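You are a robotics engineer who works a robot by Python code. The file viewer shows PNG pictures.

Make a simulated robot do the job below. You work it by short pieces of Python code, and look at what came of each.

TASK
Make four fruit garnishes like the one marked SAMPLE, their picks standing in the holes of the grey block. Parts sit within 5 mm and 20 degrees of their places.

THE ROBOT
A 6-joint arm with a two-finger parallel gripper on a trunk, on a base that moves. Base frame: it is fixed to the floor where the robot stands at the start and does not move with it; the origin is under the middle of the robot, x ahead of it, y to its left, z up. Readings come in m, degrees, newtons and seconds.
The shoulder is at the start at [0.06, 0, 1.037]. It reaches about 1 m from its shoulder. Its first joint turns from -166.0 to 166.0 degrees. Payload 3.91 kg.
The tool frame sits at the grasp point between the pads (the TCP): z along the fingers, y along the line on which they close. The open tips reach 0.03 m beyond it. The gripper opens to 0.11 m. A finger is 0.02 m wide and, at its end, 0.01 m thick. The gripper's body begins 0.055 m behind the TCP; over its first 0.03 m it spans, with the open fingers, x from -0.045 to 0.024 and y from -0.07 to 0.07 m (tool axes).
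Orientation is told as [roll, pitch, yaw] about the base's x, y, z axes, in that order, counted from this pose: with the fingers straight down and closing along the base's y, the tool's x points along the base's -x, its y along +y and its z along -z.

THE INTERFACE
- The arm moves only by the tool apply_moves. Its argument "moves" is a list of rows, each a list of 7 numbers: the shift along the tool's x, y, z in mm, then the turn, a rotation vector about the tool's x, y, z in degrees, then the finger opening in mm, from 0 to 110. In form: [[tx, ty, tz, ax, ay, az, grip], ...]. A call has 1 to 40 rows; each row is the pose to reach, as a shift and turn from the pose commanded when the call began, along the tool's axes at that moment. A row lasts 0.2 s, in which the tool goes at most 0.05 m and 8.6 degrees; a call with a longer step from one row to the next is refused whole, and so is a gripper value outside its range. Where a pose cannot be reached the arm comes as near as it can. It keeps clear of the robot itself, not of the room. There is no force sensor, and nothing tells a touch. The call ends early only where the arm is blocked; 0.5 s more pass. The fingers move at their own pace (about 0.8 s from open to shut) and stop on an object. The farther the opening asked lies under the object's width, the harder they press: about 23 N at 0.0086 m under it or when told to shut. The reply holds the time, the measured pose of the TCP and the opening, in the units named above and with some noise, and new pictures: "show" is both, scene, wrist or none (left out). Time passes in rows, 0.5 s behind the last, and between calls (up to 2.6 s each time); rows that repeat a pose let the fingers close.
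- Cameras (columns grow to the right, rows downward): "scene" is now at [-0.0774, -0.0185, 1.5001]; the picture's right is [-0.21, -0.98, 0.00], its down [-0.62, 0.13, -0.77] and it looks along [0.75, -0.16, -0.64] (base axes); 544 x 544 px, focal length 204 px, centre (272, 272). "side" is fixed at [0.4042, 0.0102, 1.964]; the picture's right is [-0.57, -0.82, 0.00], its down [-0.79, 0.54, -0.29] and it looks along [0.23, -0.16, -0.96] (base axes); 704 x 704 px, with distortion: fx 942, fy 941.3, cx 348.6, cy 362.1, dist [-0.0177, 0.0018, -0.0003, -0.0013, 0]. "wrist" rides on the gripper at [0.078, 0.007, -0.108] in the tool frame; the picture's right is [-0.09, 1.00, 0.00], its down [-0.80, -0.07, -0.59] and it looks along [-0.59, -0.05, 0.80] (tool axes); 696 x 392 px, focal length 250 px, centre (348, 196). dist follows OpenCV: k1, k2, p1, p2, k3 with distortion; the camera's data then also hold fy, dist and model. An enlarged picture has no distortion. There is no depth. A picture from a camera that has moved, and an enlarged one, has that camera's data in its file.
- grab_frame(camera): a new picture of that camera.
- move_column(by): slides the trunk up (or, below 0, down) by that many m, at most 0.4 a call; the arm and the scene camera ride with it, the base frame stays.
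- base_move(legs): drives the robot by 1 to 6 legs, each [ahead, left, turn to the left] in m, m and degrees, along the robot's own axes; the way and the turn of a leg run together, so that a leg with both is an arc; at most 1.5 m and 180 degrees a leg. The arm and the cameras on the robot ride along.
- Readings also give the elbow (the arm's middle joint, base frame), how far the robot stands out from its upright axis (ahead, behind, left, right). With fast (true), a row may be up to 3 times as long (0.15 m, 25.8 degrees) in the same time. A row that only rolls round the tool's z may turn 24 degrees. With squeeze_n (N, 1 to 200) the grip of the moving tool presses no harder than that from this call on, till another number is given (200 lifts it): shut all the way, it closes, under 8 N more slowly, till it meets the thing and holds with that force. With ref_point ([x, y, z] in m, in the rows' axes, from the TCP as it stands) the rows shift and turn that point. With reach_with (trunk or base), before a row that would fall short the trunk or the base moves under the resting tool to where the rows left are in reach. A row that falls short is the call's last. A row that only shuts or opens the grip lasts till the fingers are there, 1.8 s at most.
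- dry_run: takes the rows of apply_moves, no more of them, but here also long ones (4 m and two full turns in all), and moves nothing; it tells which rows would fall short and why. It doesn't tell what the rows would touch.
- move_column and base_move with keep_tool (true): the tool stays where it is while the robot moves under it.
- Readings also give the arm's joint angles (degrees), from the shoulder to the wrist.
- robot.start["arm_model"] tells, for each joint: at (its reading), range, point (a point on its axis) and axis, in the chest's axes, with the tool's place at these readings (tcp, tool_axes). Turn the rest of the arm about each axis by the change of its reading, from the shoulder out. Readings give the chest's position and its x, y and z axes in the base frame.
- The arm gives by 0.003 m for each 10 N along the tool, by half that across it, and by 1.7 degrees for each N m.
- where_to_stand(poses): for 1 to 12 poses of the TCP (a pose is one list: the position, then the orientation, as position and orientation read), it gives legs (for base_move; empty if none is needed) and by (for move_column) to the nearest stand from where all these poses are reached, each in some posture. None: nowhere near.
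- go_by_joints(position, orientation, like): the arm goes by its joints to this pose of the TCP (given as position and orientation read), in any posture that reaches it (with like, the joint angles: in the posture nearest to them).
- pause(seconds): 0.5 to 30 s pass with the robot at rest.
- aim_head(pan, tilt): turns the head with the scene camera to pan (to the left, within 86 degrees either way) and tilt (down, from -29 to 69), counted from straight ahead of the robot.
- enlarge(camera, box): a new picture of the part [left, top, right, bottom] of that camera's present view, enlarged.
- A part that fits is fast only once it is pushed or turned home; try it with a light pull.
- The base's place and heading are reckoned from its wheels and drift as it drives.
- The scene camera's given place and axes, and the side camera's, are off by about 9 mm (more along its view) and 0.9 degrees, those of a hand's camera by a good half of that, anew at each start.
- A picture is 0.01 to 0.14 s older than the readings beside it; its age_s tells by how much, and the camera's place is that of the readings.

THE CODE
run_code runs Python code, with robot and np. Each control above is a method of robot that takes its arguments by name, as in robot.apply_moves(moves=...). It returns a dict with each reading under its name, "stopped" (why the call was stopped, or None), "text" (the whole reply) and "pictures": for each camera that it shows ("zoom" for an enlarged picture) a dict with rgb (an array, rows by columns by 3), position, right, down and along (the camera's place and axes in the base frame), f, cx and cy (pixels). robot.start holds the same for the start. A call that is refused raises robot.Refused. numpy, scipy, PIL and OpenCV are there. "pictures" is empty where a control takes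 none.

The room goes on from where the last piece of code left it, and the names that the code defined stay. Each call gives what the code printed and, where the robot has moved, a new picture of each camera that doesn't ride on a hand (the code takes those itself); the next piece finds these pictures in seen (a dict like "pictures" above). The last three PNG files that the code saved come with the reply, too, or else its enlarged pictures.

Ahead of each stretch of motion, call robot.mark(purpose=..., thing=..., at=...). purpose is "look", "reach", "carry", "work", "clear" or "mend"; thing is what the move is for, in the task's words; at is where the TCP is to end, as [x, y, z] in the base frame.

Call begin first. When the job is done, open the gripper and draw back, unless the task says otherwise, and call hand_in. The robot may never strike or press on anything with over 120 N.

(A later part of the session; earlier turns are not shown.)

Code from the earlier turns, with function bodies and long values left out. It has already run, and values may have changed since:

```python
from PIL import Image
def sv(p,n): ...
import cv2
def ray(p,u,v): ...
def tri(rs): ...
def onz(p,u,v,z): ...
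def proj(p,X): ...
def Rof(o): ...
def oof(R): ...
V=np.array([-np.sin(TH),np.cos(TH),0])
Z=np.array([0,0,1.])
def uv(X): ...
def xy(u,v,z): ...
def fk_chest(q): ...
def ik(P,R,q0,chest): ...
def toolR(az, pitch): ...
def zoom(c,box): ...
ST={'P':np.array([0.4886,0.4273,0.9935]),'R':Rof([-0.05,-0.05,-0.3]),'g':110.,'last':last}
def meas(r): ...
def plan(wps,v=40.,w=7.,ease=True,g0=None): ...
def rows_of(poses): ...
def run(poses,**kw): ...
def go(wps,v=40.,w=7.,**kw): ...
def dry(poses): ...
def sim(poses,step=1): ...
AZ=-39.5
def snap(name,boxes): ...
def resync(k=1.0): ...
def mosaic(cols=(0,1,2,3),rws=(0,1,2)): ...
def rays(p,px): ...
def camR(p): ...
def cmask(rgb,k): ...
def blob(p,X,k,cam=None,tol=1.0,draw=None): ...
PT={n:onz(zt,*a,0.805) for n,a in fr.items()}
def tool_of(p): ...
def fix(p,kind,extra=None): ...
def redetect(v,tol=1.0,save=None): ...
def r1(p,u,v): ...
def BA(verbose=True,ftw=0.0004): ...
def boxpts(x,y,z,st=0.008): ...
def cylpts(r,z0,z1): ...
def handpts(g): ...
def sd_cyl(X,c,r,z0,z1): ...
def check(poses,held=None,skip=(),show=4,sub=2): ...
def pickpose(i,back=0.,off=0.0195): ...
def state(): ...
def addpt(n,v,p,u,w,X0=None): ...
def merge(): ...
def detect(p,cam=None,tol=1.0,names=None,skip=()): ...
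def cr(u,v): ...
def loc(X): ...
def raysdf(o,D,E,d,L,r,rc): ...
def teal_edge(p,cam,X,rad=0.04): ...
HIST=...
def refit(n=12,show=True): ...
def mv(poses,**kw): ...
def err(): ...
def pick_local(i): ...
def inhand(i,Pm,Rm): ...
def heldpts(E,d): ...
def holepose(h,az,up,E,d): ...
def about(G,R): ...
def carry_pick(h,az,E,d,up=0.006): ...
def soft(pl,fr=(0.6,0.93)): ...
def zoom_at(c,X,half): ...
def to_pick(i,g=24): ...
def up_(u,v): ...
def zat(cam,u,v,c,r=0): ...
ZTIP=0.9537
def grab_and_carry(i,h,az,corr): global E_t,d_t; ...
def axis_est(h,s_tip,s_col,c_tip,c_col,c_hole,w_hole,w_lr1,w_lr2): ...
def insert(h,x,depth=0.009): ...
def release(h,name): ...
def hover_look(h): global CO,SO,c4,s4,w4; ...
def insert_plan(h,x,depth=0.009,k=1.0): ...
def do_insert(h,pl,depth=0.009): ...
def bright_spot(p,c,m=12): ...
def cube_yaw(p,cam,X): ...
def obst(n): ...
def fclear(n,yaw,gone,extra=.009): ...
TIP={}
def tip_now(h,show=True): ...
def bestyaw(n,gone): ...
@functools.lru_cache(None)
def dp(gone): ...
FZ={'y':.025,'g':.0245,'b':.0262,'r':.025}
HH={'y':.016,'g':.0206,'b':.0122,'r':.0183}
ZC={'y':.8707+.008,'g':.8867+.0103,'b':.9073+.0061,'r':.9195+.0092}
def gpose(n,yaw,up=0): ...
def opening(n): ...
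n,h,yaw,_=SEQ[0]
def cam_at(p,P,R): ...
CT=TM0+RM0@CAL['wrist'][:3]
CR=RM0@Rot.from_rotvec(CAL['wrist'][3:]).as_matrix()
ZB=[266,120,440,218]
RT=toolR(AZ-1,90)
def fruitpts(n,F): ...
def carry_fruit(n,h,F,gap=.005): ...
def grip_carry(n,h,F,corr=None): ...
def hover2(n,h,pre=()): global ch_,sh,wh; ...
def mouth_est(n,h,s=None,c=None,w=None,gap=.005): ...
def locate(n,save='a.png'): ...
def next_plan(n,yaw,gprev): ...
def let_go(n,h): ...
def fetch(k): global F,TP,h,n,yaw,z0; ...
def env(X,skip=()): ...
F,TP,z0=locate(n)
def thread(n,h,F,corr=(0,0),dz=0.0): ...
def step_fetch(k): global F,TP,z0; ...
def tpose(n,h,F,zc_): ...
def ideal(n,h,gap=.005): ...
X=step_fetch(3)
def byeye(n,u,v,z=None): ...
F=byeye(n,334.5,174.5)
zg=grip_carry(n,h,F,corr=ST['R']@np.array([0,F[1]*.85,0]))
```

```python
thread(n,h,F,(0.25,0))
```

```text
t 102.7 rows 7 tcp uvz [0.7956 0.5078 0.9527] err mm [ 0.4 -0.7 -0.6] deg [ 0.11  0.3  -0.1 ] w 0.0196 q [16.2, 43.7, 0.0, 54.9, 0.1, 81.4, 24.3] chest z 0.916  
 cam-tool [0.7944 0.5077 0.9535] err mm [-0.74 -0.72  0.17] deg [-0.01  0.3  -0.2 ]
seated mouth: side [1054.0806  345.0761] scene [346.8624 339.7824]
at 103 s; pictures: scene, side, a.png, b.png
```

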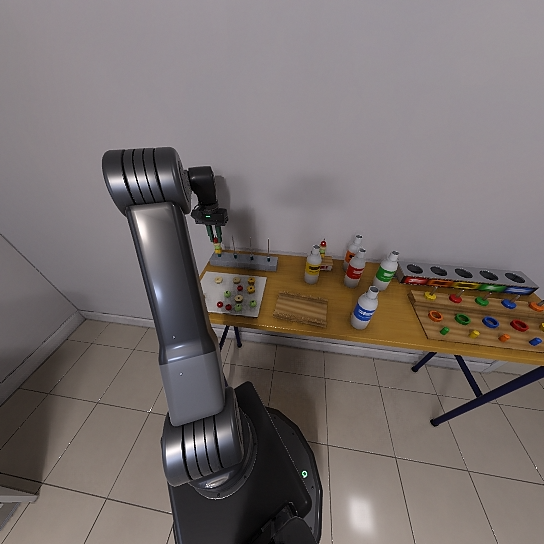

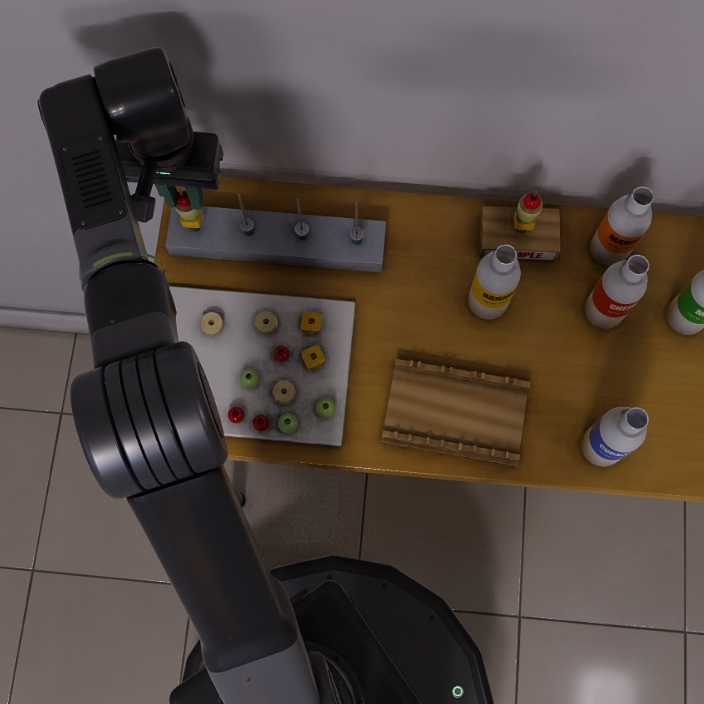

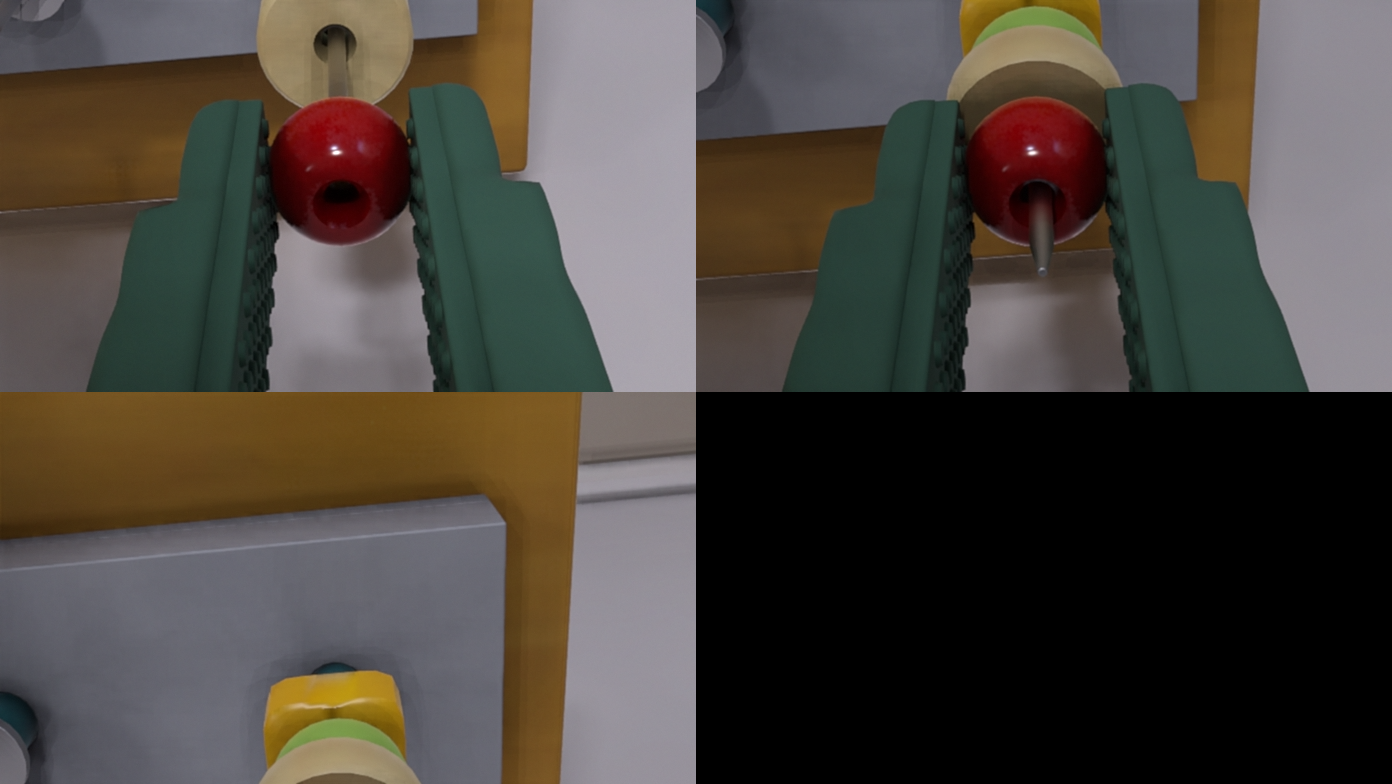

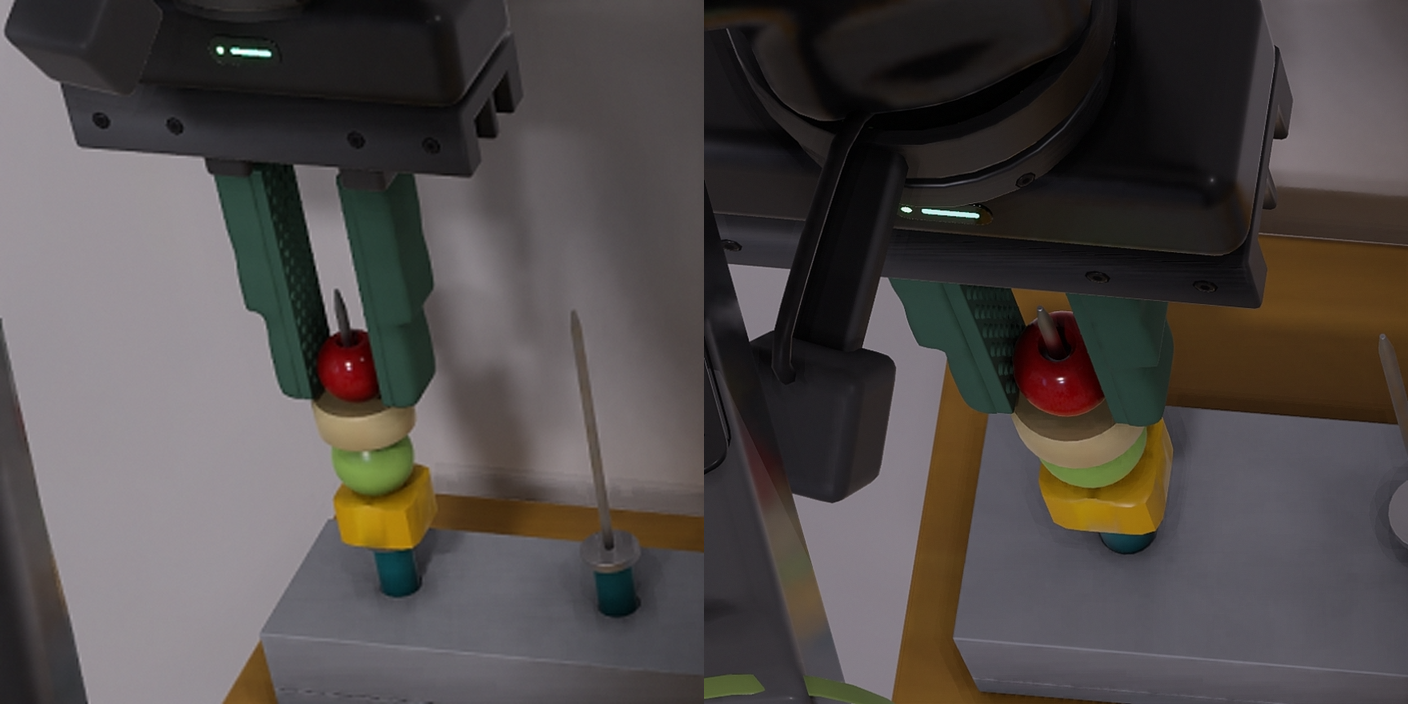

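```python
import io,contextlib,os
def crop(p,x0,y0,x1,y1,s=1): 
    a=p['rgb'][y0:y1,x0:x1]; return a if s==1 else cv2.resize(a,None,fx=s,fy=s,interpolation=cv2.INTER_CUBIC if s>1 else cv2.INTER_AREA)
def sheet(ims):
    H=max(i.shape[0] for i in ims); Image.fromarray(np.hstack([np.pad(i,((0,H-i.shape[0]),(0,0),(0,0))) for i in ims])).save('s.png')
def cross(p,c):
    q=dict(p); a=p['rgb'].copy(); x,y=int(round(c[0]-.5)),int(round(c[1]-.5))
    for s in(-1,1): cv2.line(a,(x+s*34,y),(x+s*46,y),(0,255,255),1); cv2.line(a,(x,y+s*30),(x,y+s*42),(0,255,255),1)
    q['rgb']=a; return q
def quiet(f,*a,**k):
    b=io.StringIO()
    with contextlib.redirect_stdout(b): o=f(*a,**k)
    return o
def mv(poses,**kw):
    r=quiet(run,poses,**kw); P,R=quiet(state); HIST.append([ST['P'].copy(),ST['R'].copy(),P,R])
    e=uv((P+np.array(r['position']))/2-ST['P'])*1000; ST['e']=e
    print('t',r['time'],'rows',len(poses),'err',e.round(1),'w',r['width'],r['stopped'] or '')
    assert not r['stopped']
    return r
def step_fetch(k,ims=()):
    global F,TP,z0
    let_go(n,h); pl=fetch(k); r=mv(pl); F,TP,z0=locate(n,'tmp_l.jpg')
    X,z=tip_now(h)
    if np.linalg.norm((X-TIP[h])[:2])<0.001: TIP[h]=X
    else: print('TIP MOVED or hidden')
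    c=proj(cam_at(z0,np.zeros(3),np.eye(3)),np.array([0,0,FZ[n[0]]-HH[n[0]]/2])); print('centred mouth at',c.round(1))
    sheet([crop(cross(z0,c),0,0,560,392),crop(z,290,300,500,692)]+list(ims))
def step_carry(dy=0):
    global wh,sh,ch_
    zg=grip_carry(n,h,F,corr=None if abs(dy)<0.45 else ST['R']@np.array([0,dy*.00085,0]))
    wh=zoom('wrist',ZB); sh=zoom_at('side',np.r_[TIP[h][:2],ZTIP-.02],60)
    X0=np.r_[TIP[h][:2],ZTIP+.005+HH[n[0]]]; cs=proj(fix(sh,'side'),X0); cw=proj(cam_at(wh,ST['P'],ST['R']),X0)
    x0,y0=int(cs[0])-98,int(cs[1])-90
    print('ideal mouth: wrist',cw.round(1),'side (sheet px)',((cs-[x0,y0])*2+[500,0]).round(1),'(7 px/mm wrist: +x is +v, +y is +u; 10 px/mm side: +x is -v, +y is -u)')
    sheet([crop(cross(wh,cw),0,0,500,392),crop(cross(sh,cs),x0,y0,x0+196,y0+196,2),crop(z0,220,0,460,392)])
def step_thread(k,corr=(0,0)):
    P=ST['P']+xy(corr[0],corr[1],0)/1000; d0=P[2]-(ZC[n[0]]+F[2]); a=[.002,.007,.014]
    rest=d0-.004-.014; m=max(1,int(np.ceil(rest/.014))); a+=list(.014+rest*np.arange(1,m+1)/m)+[d0-.0008,d0]
    r=mv([(P-Z*x,RT,0) for x in a]); w=zoom('wrist',ZB); c=zoom_at('scene',np.r_[TIP[h][:2],ZTIP-.04],26)
    g=lambda p:cv2.GaussianBlur(p['rgb'],(0,0),1.5).astype(np.float32)
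    sl=[cv2.minMaxLoc(cv2.matchTemplate(g(w)[125:265,xa-12:xb+12],g(wh)[150:240,xa:xb],cv2.TM_CCOEFF_NORMED)) for xa,xb in((285,326),(360,398))]
    sl=[(round(s[1],2),s[3][0]-12,s[3][1]-25) for s in sl]; print('match, slip px',sl)
    ims=[crop(w,220,0,460,392),crop(c,170,60,370,452)]
    ok=ST['e'][2]<2.5 and max(s[0] for s in sl)>0.7 and abs(max(sl)[2])<=4
    if ok and k<16: step_fetch(k,ims)
    else: print('stopped before letting go',ok); sheet(ims)
step_fetch(4)
```

```text
t 103.5 rows 1 err [ 0.1 -0.4 -0.1] w 0.0297 
('y4', 'h2', 4.9, 37.9) 11
clear: [(('fing', 'pickh1'), 3.8, 0), (('fing', 'table'), 6.5, 10), (('fing', 'r3'), 35.4, 10), (('fing', 'pickh2'), 38.7, 0), (('fing', 'g2'), 46.8, 10), (('body', 'wall'), 49.6, 0)]
q end [  4.  26.   0. 102.  -0.  52.  30.] max step [2.5 4.3 0.  8.8 0.1 4.6 1.3] min|j6| 52.0
t 106.0 rows 11 err [ 0.3  0.2 -0.4] w 0.0339 
seen ['g3', 'r3', 'r4', 'y4'] pose err tool [ 0.19  1.06  0.18 -0.03  0.01  0.11] | fruit in tool mm [-0.19 -1.07 24.82]
 direct [-0.23 -1.11 24.82] size 30.0
h2 tip rel hole [-0.07  0.31] px [351.  355.3]
centred mouth at [341.9 200.3]
at 106 s; pictures: scene, side, s.png
```

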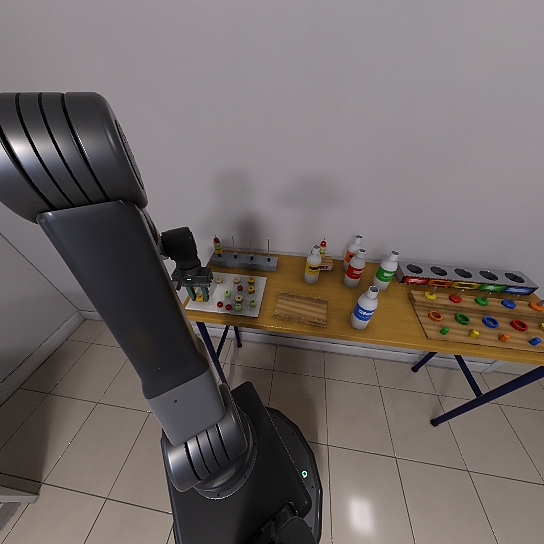

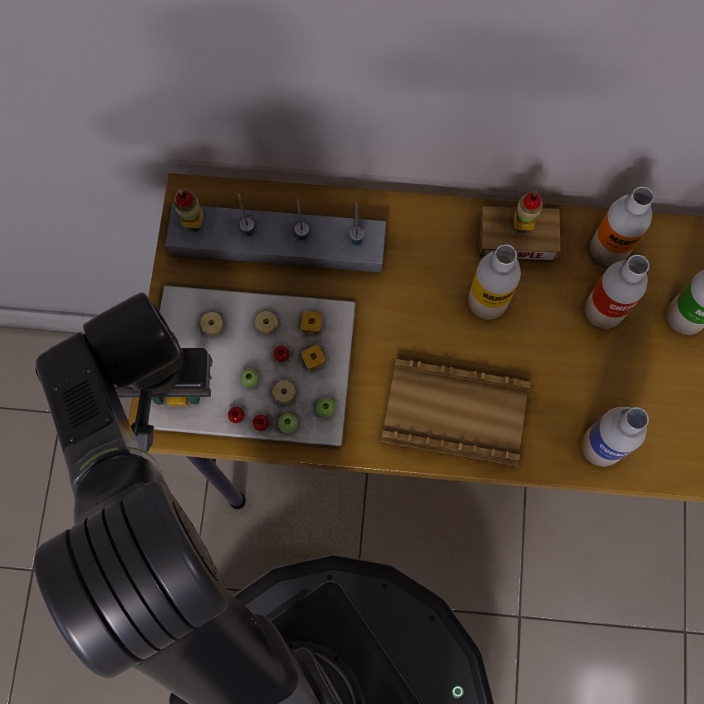

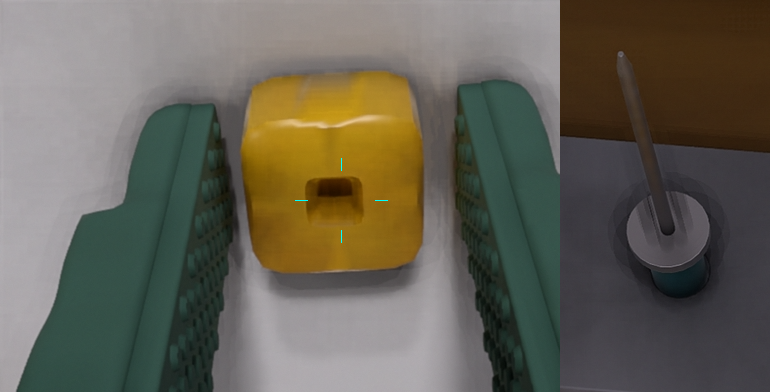

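```python
step_carry(-1.0)
```

```text
t 107.3 rows 2 err [0.1 0.6 0.6] w 0.0241 
clear: [(('held', 'pickh2'), 7.7, 8), (('fing', 'pickh2'), 7.8, 11), (('held', 'table'), 9.7, 0), (('fing', 'table'), 12.5, 0), (('body', 'wall'), 45.2, 11)]
q end [22. 40.  0. 56. -0. 85. 18.] max step [3.7 3.7 0.  8.2 0.1 5.2 2.8] min|j6| 52.0
t 110.0 rows 12 err [ 1.4  0.1 -0.1] w 0.0241 
ideal mouth: wrist [339.  201.3] side (sheet px) [696.6 180.3] (7 px/mm wrist: +x is +v, +y is +u; 10 px/mm side: +x is -v, +y is -u)
at 110 s; pictures: scene, side, s.png
```

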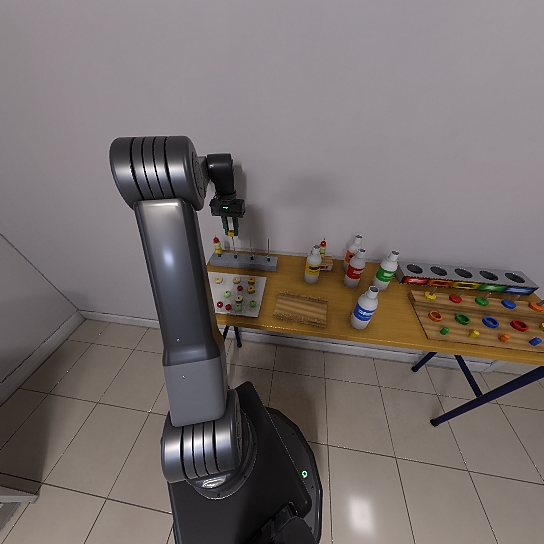

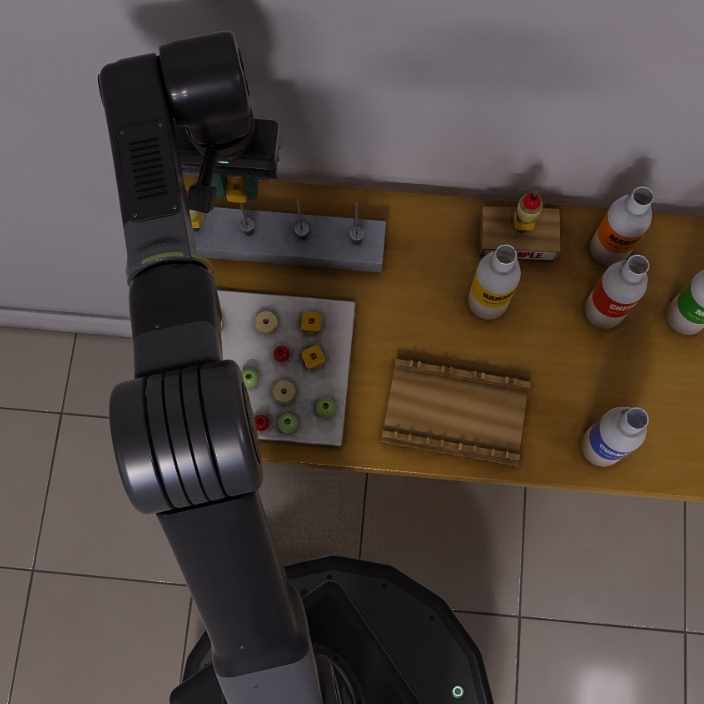

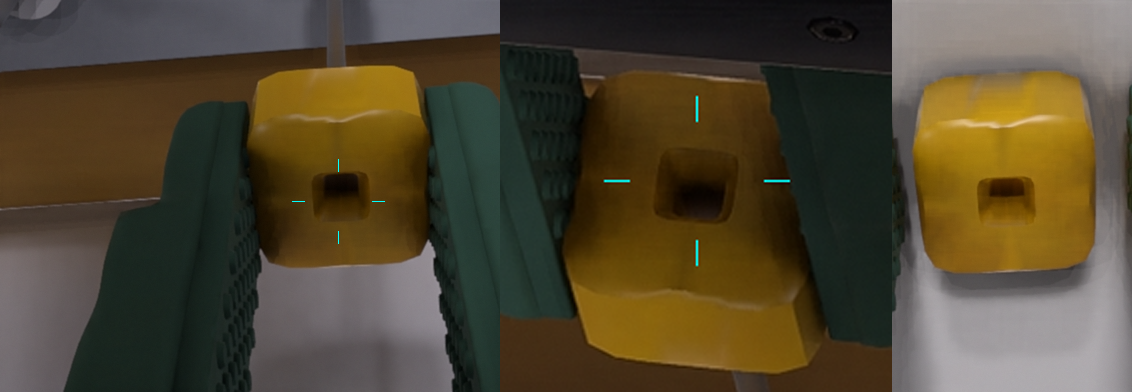

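```python
step_thread(5,(0.55,0))
```

```text
t 112.3 rows 10 err [-0.6  0.3  1. ] w 0.0241 
match, slip px [(0.89, -3, -1), (0.9, 2, 0)]
t 113.0 rows 1 err [ 0.1  0.2 -0.4] w 0.034 
('g2', 'h2', 30.0, 9.4) 11
clear: [(('fing', 'pickh2'), 3.4, 0), (('body', 'pickh1'), 7.4, 0), (('body', 'pickh2'), 7.4, 0), (('body', 'pickh3'), 7.4, 0), (('fing', 'table'), 8.5, 10), (('fing', 'b3'), 9.5, 8)]
q end [ 17.  25.   0. 102.  -0.  52.  -8.] max step [0.9 4.3 0.  7.2 0.1 2.9 5.9] min|j6| 52.0
t 115.6 rows 11 err [-0.3  1.  -0.3] w 0.033 
seen ['y3', 'b3', 'r3', 'r4', 'g2'] pose err tool [0.27 0.69 0.57 0.04 0.01 0.06] | fruit in tool mm [-0.27 -0.67 23.93]
 direct [-0.51 -0.79 23.93] size 23.8
h2 tip rel hole [-0.08  0.32] px [350.9 355.4]
centred mouth at [342.1 211. ]
at 116 s; pictures: scene, side, s.png
```

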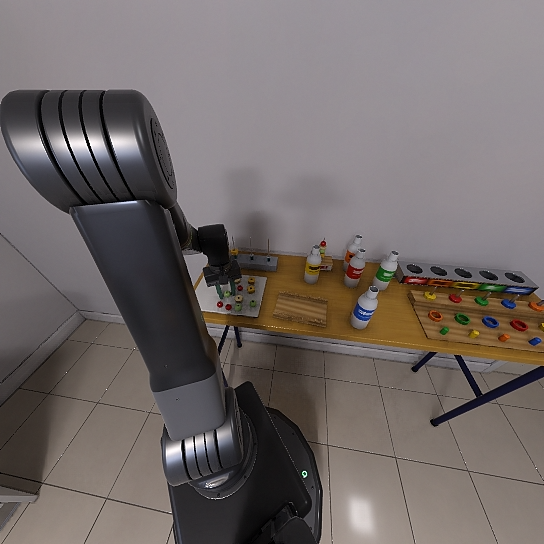

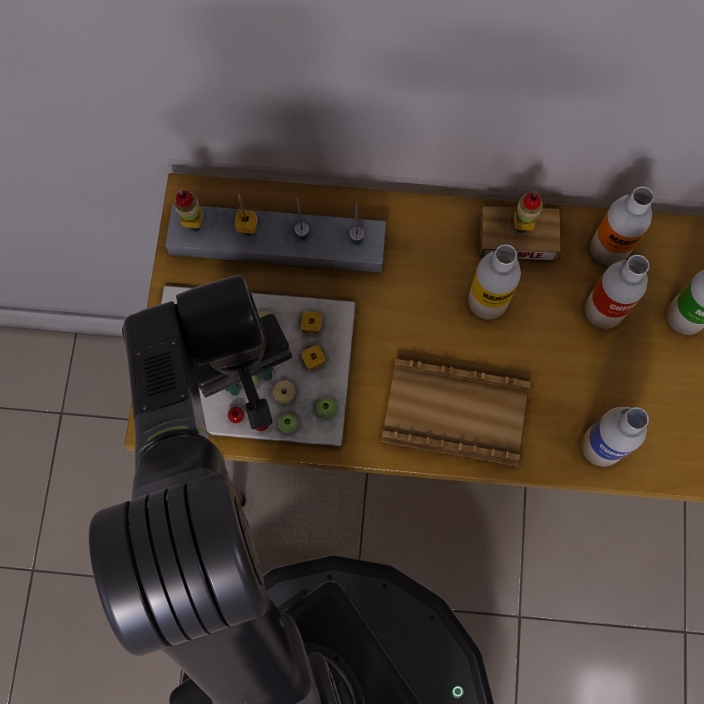

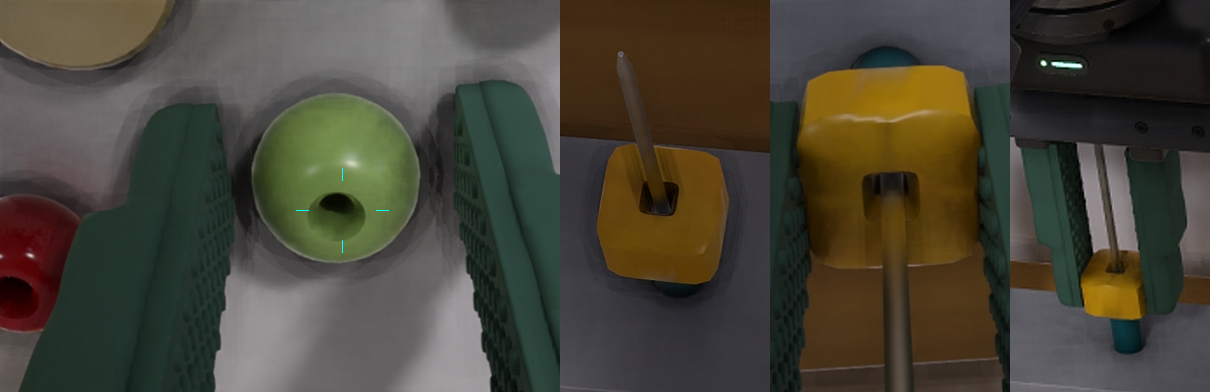

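```python
def gpose(n,yaw,up=0):
    R=toolR(AZ+yaw,90); return PT[n]+Z*(FZ[n[0]]+up)-V*0.0003,R
BIAS=xy(0.0006,0.0004,0)
step_carry(-0.5)
```

```text
t 116.8 rows 2 err [-0.9  0.2  0.1] w 0.0225 
clear: [(('held', 'pickh2'), 6.6, 7), (('fing', 'pickh2'), 9.2, 10), (('held', 'table'), 10.3, 0), (('fing', 'table'), 14.5, 0), (('fing', 'b3'), 17.2, 0)]
q end [22. 40.  0. 55. -0. 85. 18.] max step [1.2 4.1 0.  9.4 0.2 6.1 5.2] min|j6| 52.0
t 119.6 rows 11 err [ 0.5  1.  -0.7] w 0.0225 
ideal mouth: wrist [339.1 212.2] side (sheet px) [696.6 180.8] (7 px/mm wrist: +x is +v, +y is +u; 10 px/mm side: +x is -v, +y is -u)
at 120 s; pictures: scene, side, s.png
```

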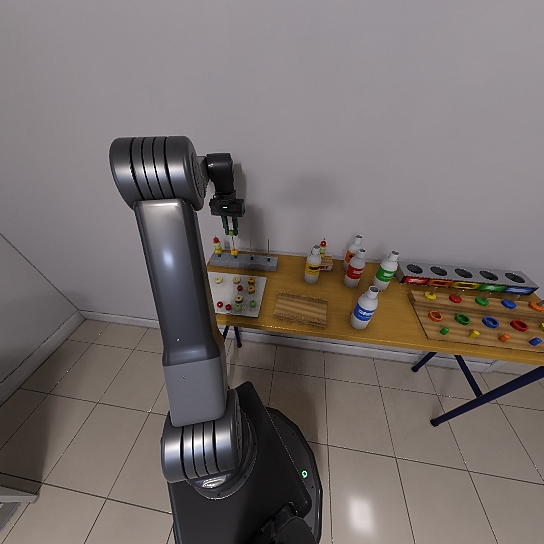

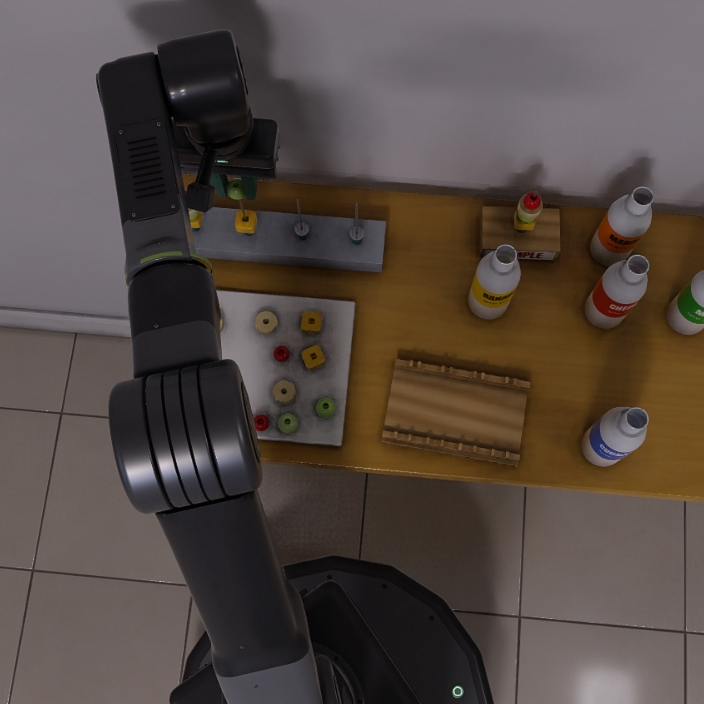

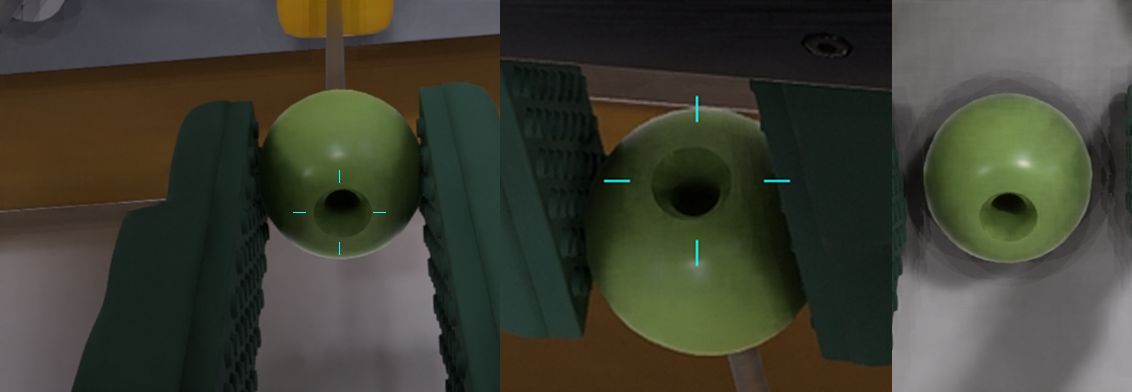

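```python
step_thread(6,(0.1,-0.3))
```

```text
t 121.6 rows 9 err [-0.2  0.  -0.1] w 0.0225 
match, slip px [(0.96, -3, 0), (0.94, 2, -1)]
t 122.4 rows 1 err [ 1.6 -1.  -0.5] w 0.0328 
('b1', 'h2', 0.0, 23.5) 9
clear: [(('fing', 'pickh2'), 4.2, 0), (('fing', 'table'), 5.6, 8), (('fing', 'pickh1'), 23.3, 0), (('body', 'pickh3'), 23.7, 2), (('body', 'pickh2'), 23.7, 2), (('body', 'pickh1'), 23.7, 0)]
q end [14. 34.  0. 88. -0. 57. 25.] max step [3.1 3.4 0.  6.7 0.  3.8 2.6] min|j6| 57.0
t 124.5 rows 9 err [-0.  -0.2  0.3] w 0.0387 
seen ['y3', 'r2', 'b1'] pose err tool [ 0.02 -0.36 -0.15  0.02 -0.01  0.04] | fruit in tool mm [-0.02  0.66 26.35]
 direct [ 0.07  0.7  26.35] size 30.0
h2 tip rel hole [-0.04  0.31] px [351.  355.2]
centred mouth at [341.5 189. ]
at 125 s; pictures: scene, side, s.png
```

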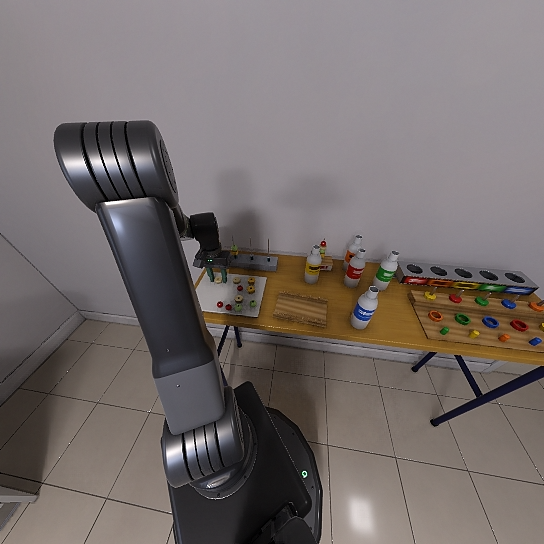

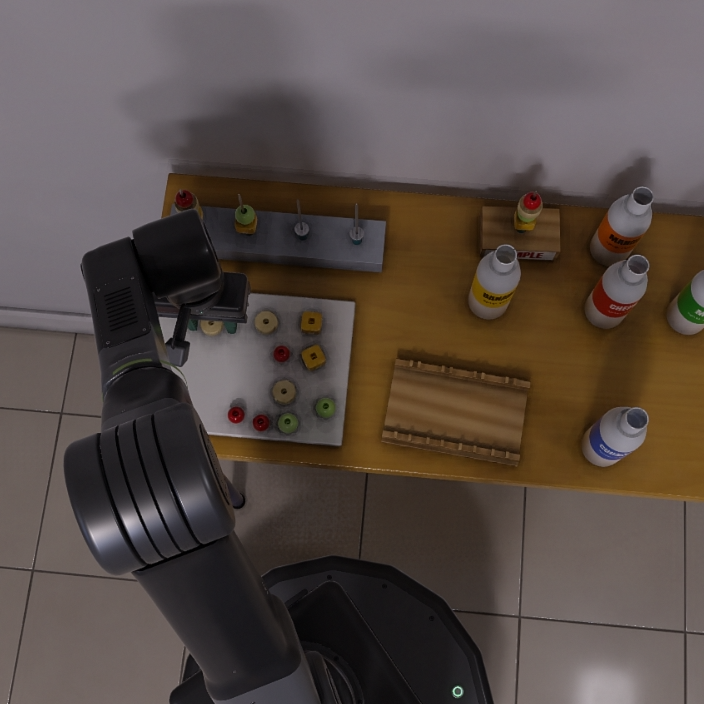

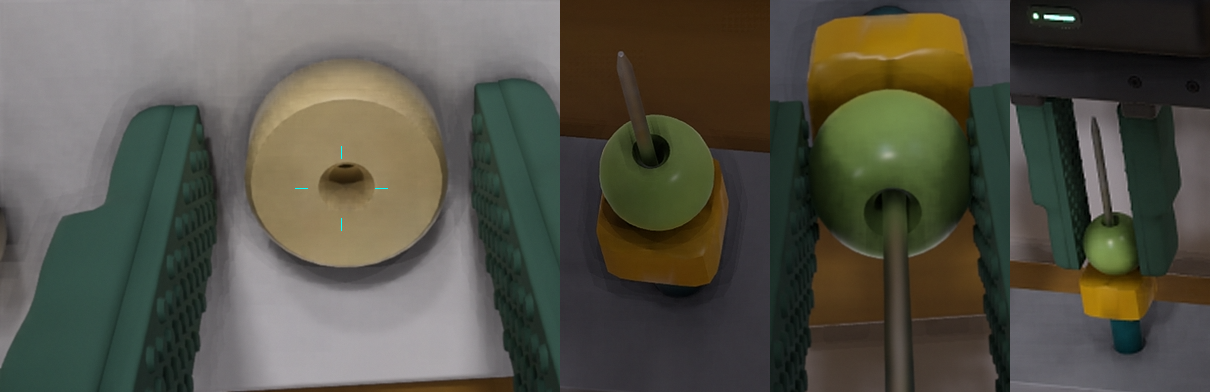

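```python
step_carry(0)
```

```text
t 125.7 rows 1 err [ 0.5  0.2 -0. ] w 0.0281 
clear: [(('held', 'pickh2'), 6.9, 6), (('fing', 'pickh2'), 7.4, 9), (('held', 'table'), 8.5, 0), (('fing', 'table'), 11.0, 0), (('held', 'b2'), 39.1, 0)]
q end [23. 40.  0. 55. -0. 85. 18.] max step [2.  3.  0.  7.5 0.  7.  1.7] min|j6| 58.0
t 128.1 rows 10 err [ 0.7 -0.6 -0.4] w 0.0281 
ideal mouth: wrist [338.3 184.9] side (sheet px) [697.4 181.7] (7 px/mm wrist: +x is +v, +y is +u; 10 px/mm side: +x is -v, +y is -u)
at 128 s; pictures: scene, side, s.png
```

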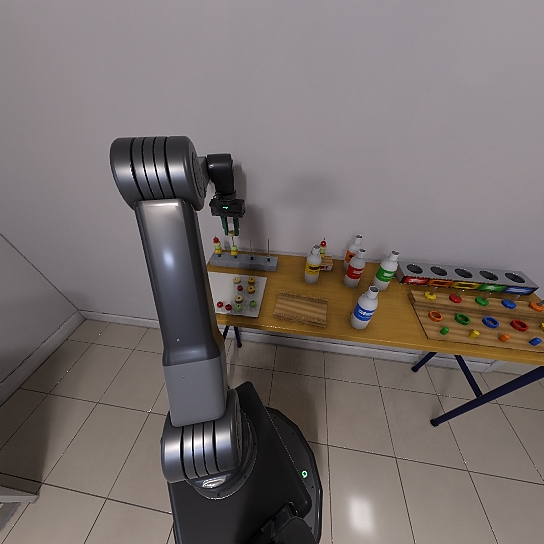

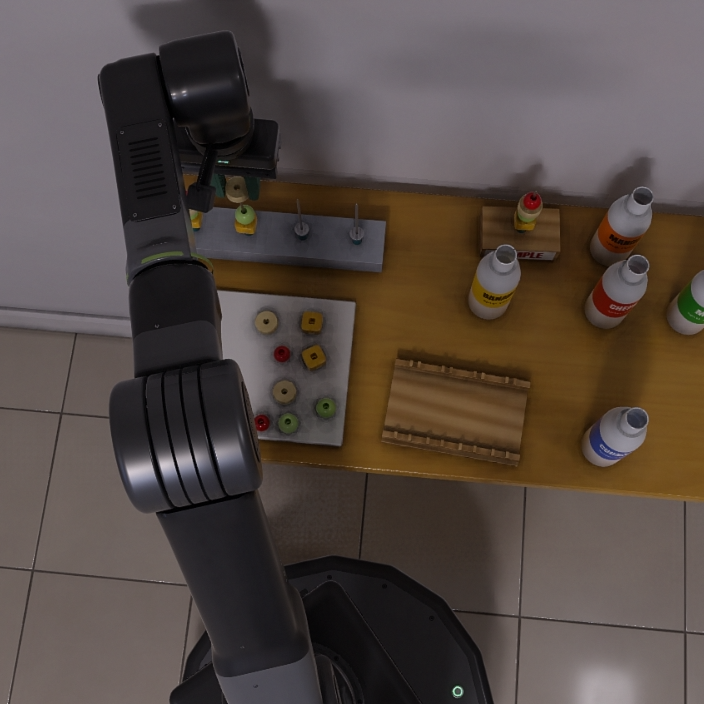

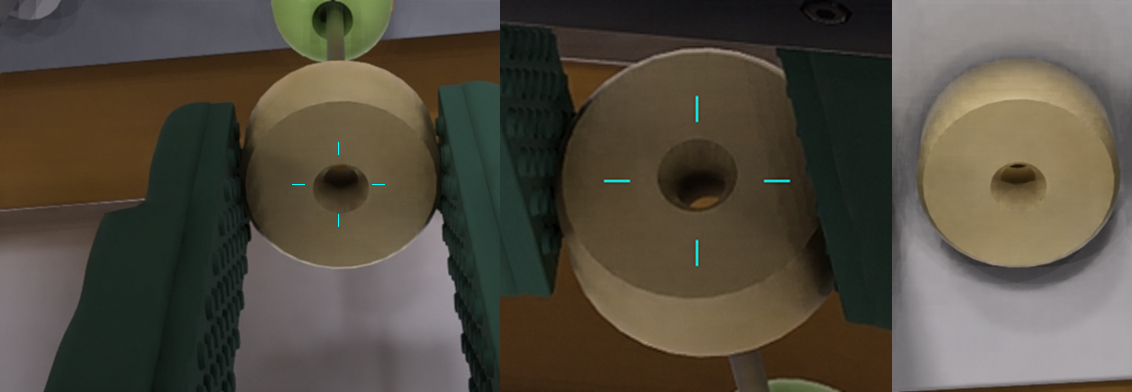

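```python
BIAS=xy(0.0004,0.0003,0)
step_thread(7,(-0.5,0))
```

```text
t 129.9 rows 8 err [-0.6 -0.3 -0.4] w 0.0281 
match, slip px [(0.8, -1, -1), (0.83, 1, 0)]
t 130.7 rows 1 err [-0.4 -0.5 -0.3] w 0.039 
('r4', 'h2', 60.0, 6.1) 14
clear: [(('fing', 'pickh2'), 3.9, 0), (('fing', 'g3'), 5.9, 11), (('fing', 'table'), 7.8, 13), (('fing', 'b3'), 8.2, 11), (('fing', 'r3'), 11.7, 11), (('fing', 'pickh1'), 24.5, 0)]
q end [ 17.  20.   0. 111.  -0.  49. -37.] max step [0.8 3.2 0.  5.4 0.  3.3 6.8] min|j6| 49.0
t 133.8 rows 14 err [-0.4  0.9  0.5] w 0.0299 
seen ['g4', 'r4'] pose err tool [ 0.13  0.1   0.41  0.01  0.02 -0.09] | fruit in tool mm [-0.4   0.05 24.59]
 direct [-0.53  0.03 24.59] size 19.9
h2 tip rel hole [-0.12  0.29] px [351.1 355.5]
centred mouth at [342.  204.7]
at 134 s; pictures: scene, side, s.png
```

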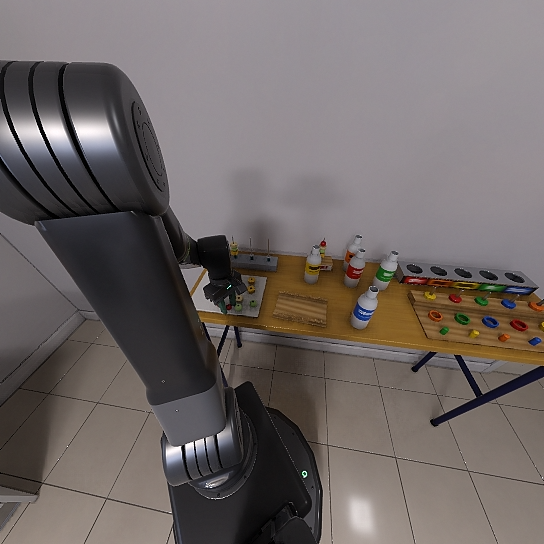

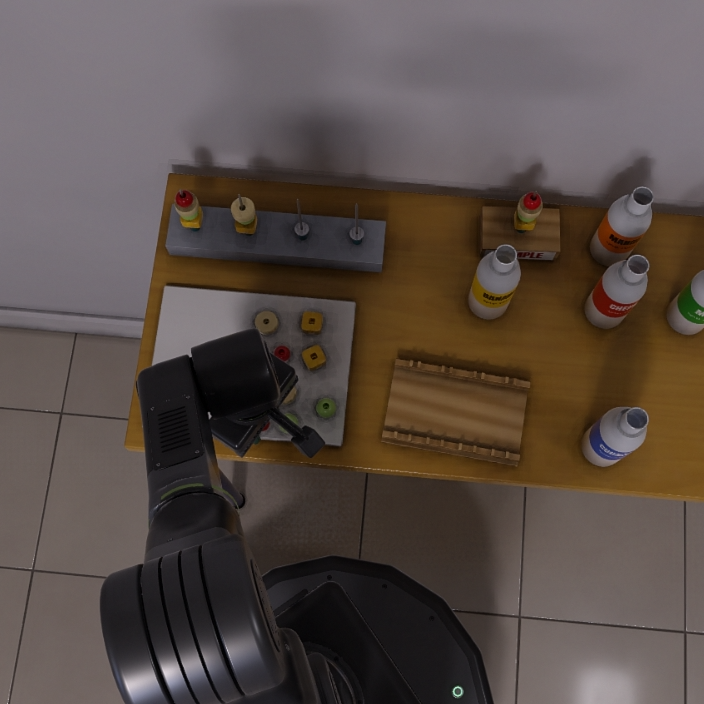

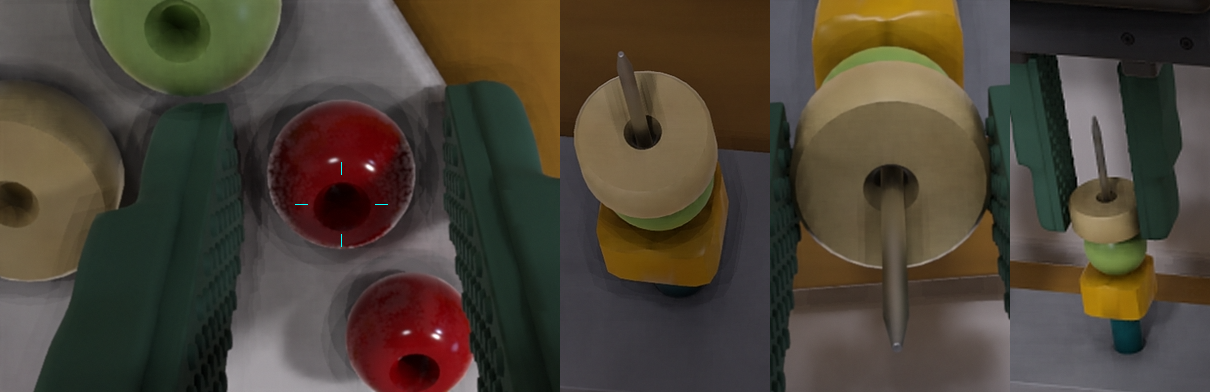

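```python
F=byeye(n,341.5,174); step_carry(0)
```

```text
by eye [-0.15  0.04 24.59]
t 134.8 rows 1 err [-0.3  1.1  1. ] w 0.0193 
clear: [(('held', 'pickh2'), 6.2, 11), (('fing', 'g3'), 7.6, 0), (('fing', 'pickh2'), 8.7, 13), (('held', 'table'), 10.5, 0), (('fing', 'r3'), 11.0, 0)]
q end [23. 40.  0. 55. -0. 85. 18.] max step [0.9 3.8 0.  7.1 0.1 3.9 6.5] min|j6| 50.0
t 138.0 rows 14 err [-0.5 -0.5 -0.6] w 0.0193 
ideal mouth: wrist [339.7 204.9] side (sheet px) [697.8 182. ] (7 px/mm wrist: +x is +v, +y is +u; 10 px/mm side: +x is -v, +y is -u)
at 138 s; pictures: scene, side, s.png
```

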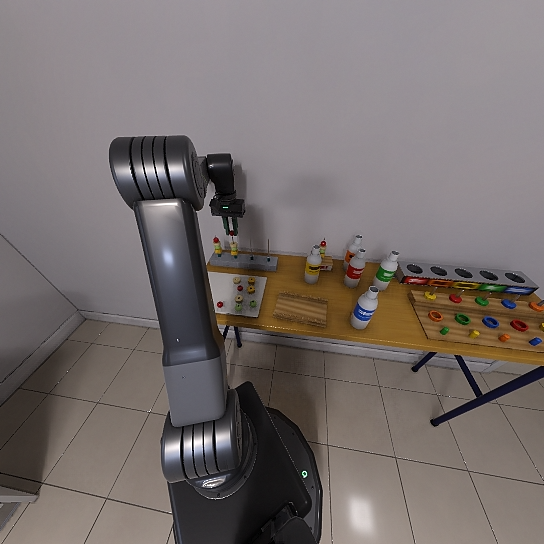

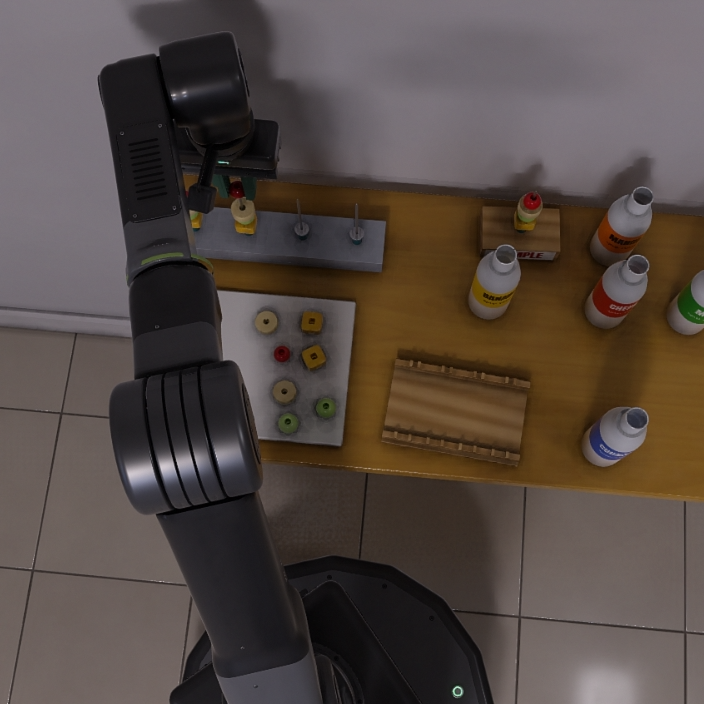

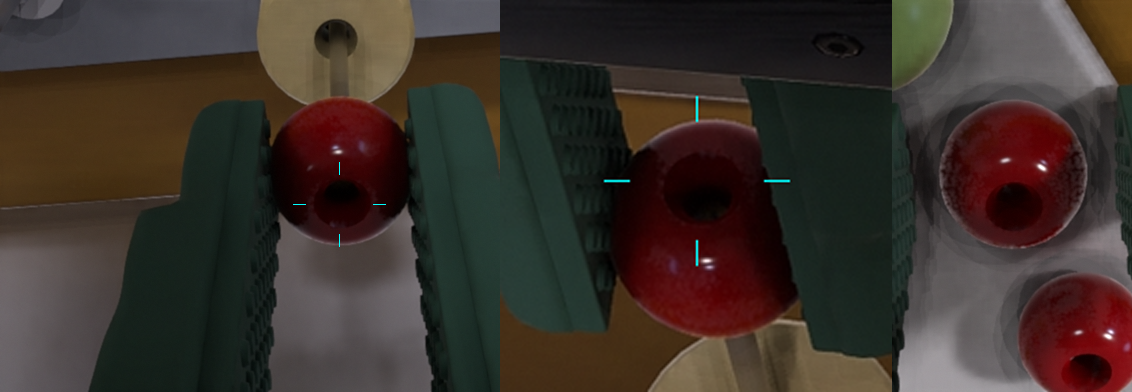

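```python
step_thread(8,(0.4,0.3))
```

```text
t 139.5 rows 7 err [-0.7  1.   0.4] w 0.0193 
match, slip px [(0.9, -1, -1), (0.92, 0, -1)]
t 140.5 rows 1 err [ 1.2 -0.3 -0.4] w 0.0302 
('y1', 'h3', -1.2, 14.2) 10
clear: [(('fing', 'pickh2'), 3.7, 0), (('fing', 'table'), 6.6, 9), (('fing', 'b2'), 15.6, 7), (('fing', 'y3'), 20.5, 7), (('fing', 'r2'), 24.8, 7), (('fing', 'pickh1'), 29.8, 0)]
q end [29. 33.  0. 90. -0. 57. 11.] max step [2.7 2.9 0.  7.  0.1 4.9 2.7] min|j6| 57.0
t 142.7 rows 10 err [ 0.6 -0.3 -0.4] w 0.0339 
seen ['y3', 'b2', 'r2', 'y1'] pose err tool [-0.64  0.02  0.01 -0.01 -0.04  0.14] | fruit in tool mm [ 0.66  0.28 24.99]
 direct [ 0.71  0.16 24.99] size 29.9
h3 tip rel hole [-0.16  0.36] px [349.  353.4]
centred mouth at [341.9 200.3]
at 143 s; pictures: scene, side, s.png
```

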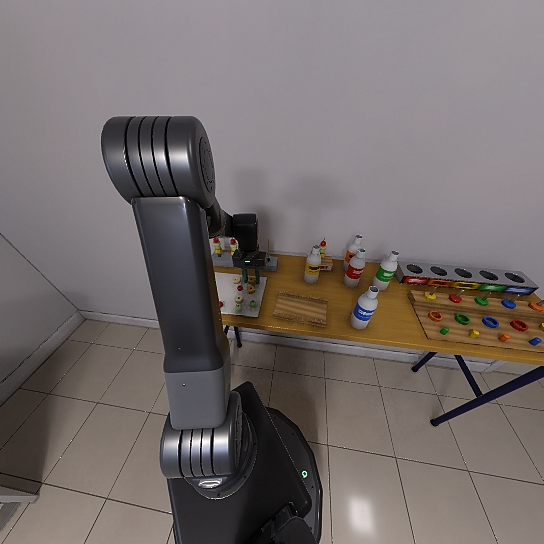

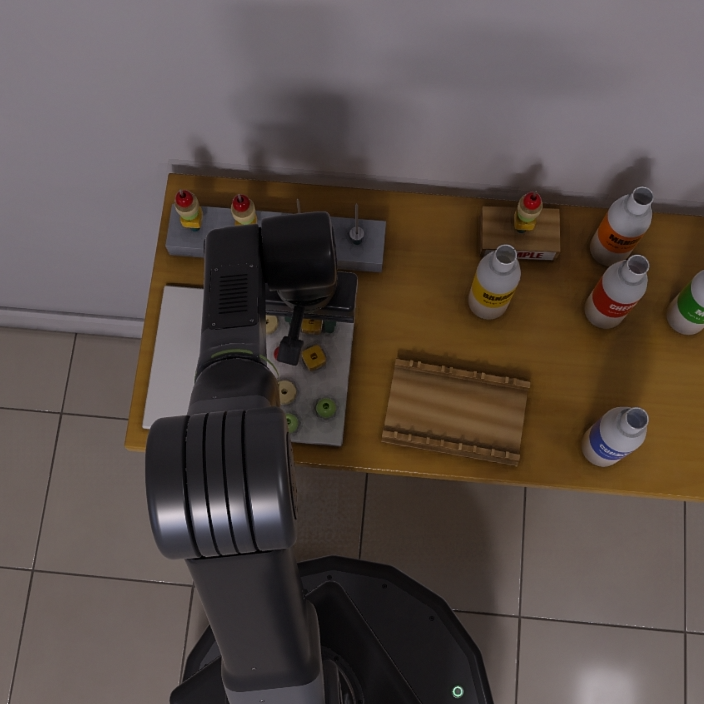

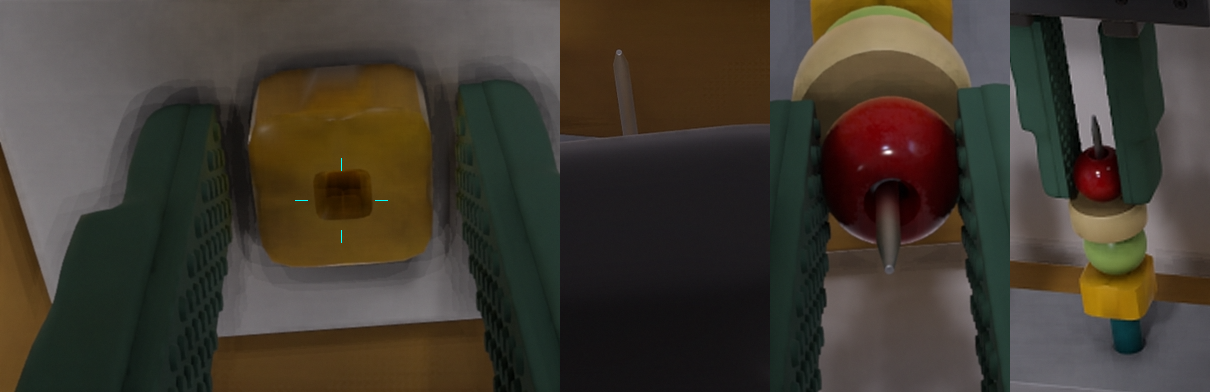

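```python
step_carry(0)
```

```text
t 143.7 rows 1 err [ 0.6  0.1 -0.7] w 0.0241 
clear: [(('held', 'pickh3'), 7.5, 6), (('fing', 'pickh3'), 8.0, 9), (('held', 'table'), 8.7, 0), (('fing', 'table'), 11.7, 0), (('held', 'y3'), 12.9, 0)]
q end [29. 39.  0. 57. -0. 84. 11.] max step [0.3 3.2 0.  7.4 0.1 7.2 0.4] min|j6| 57.0
t 146.1 rows 10 err [-0.9 -0.1 -0.7] w 0.0243 
ideal mouth: wrist [339.1 193.9] side (sheet px) [696.6 181.7] (7 px/mm wrist: +x is +v, +y is +u; 10 px/mm side: +x is -v, +y is -u)
at 146 s; pictures: scene, side, s.png
```

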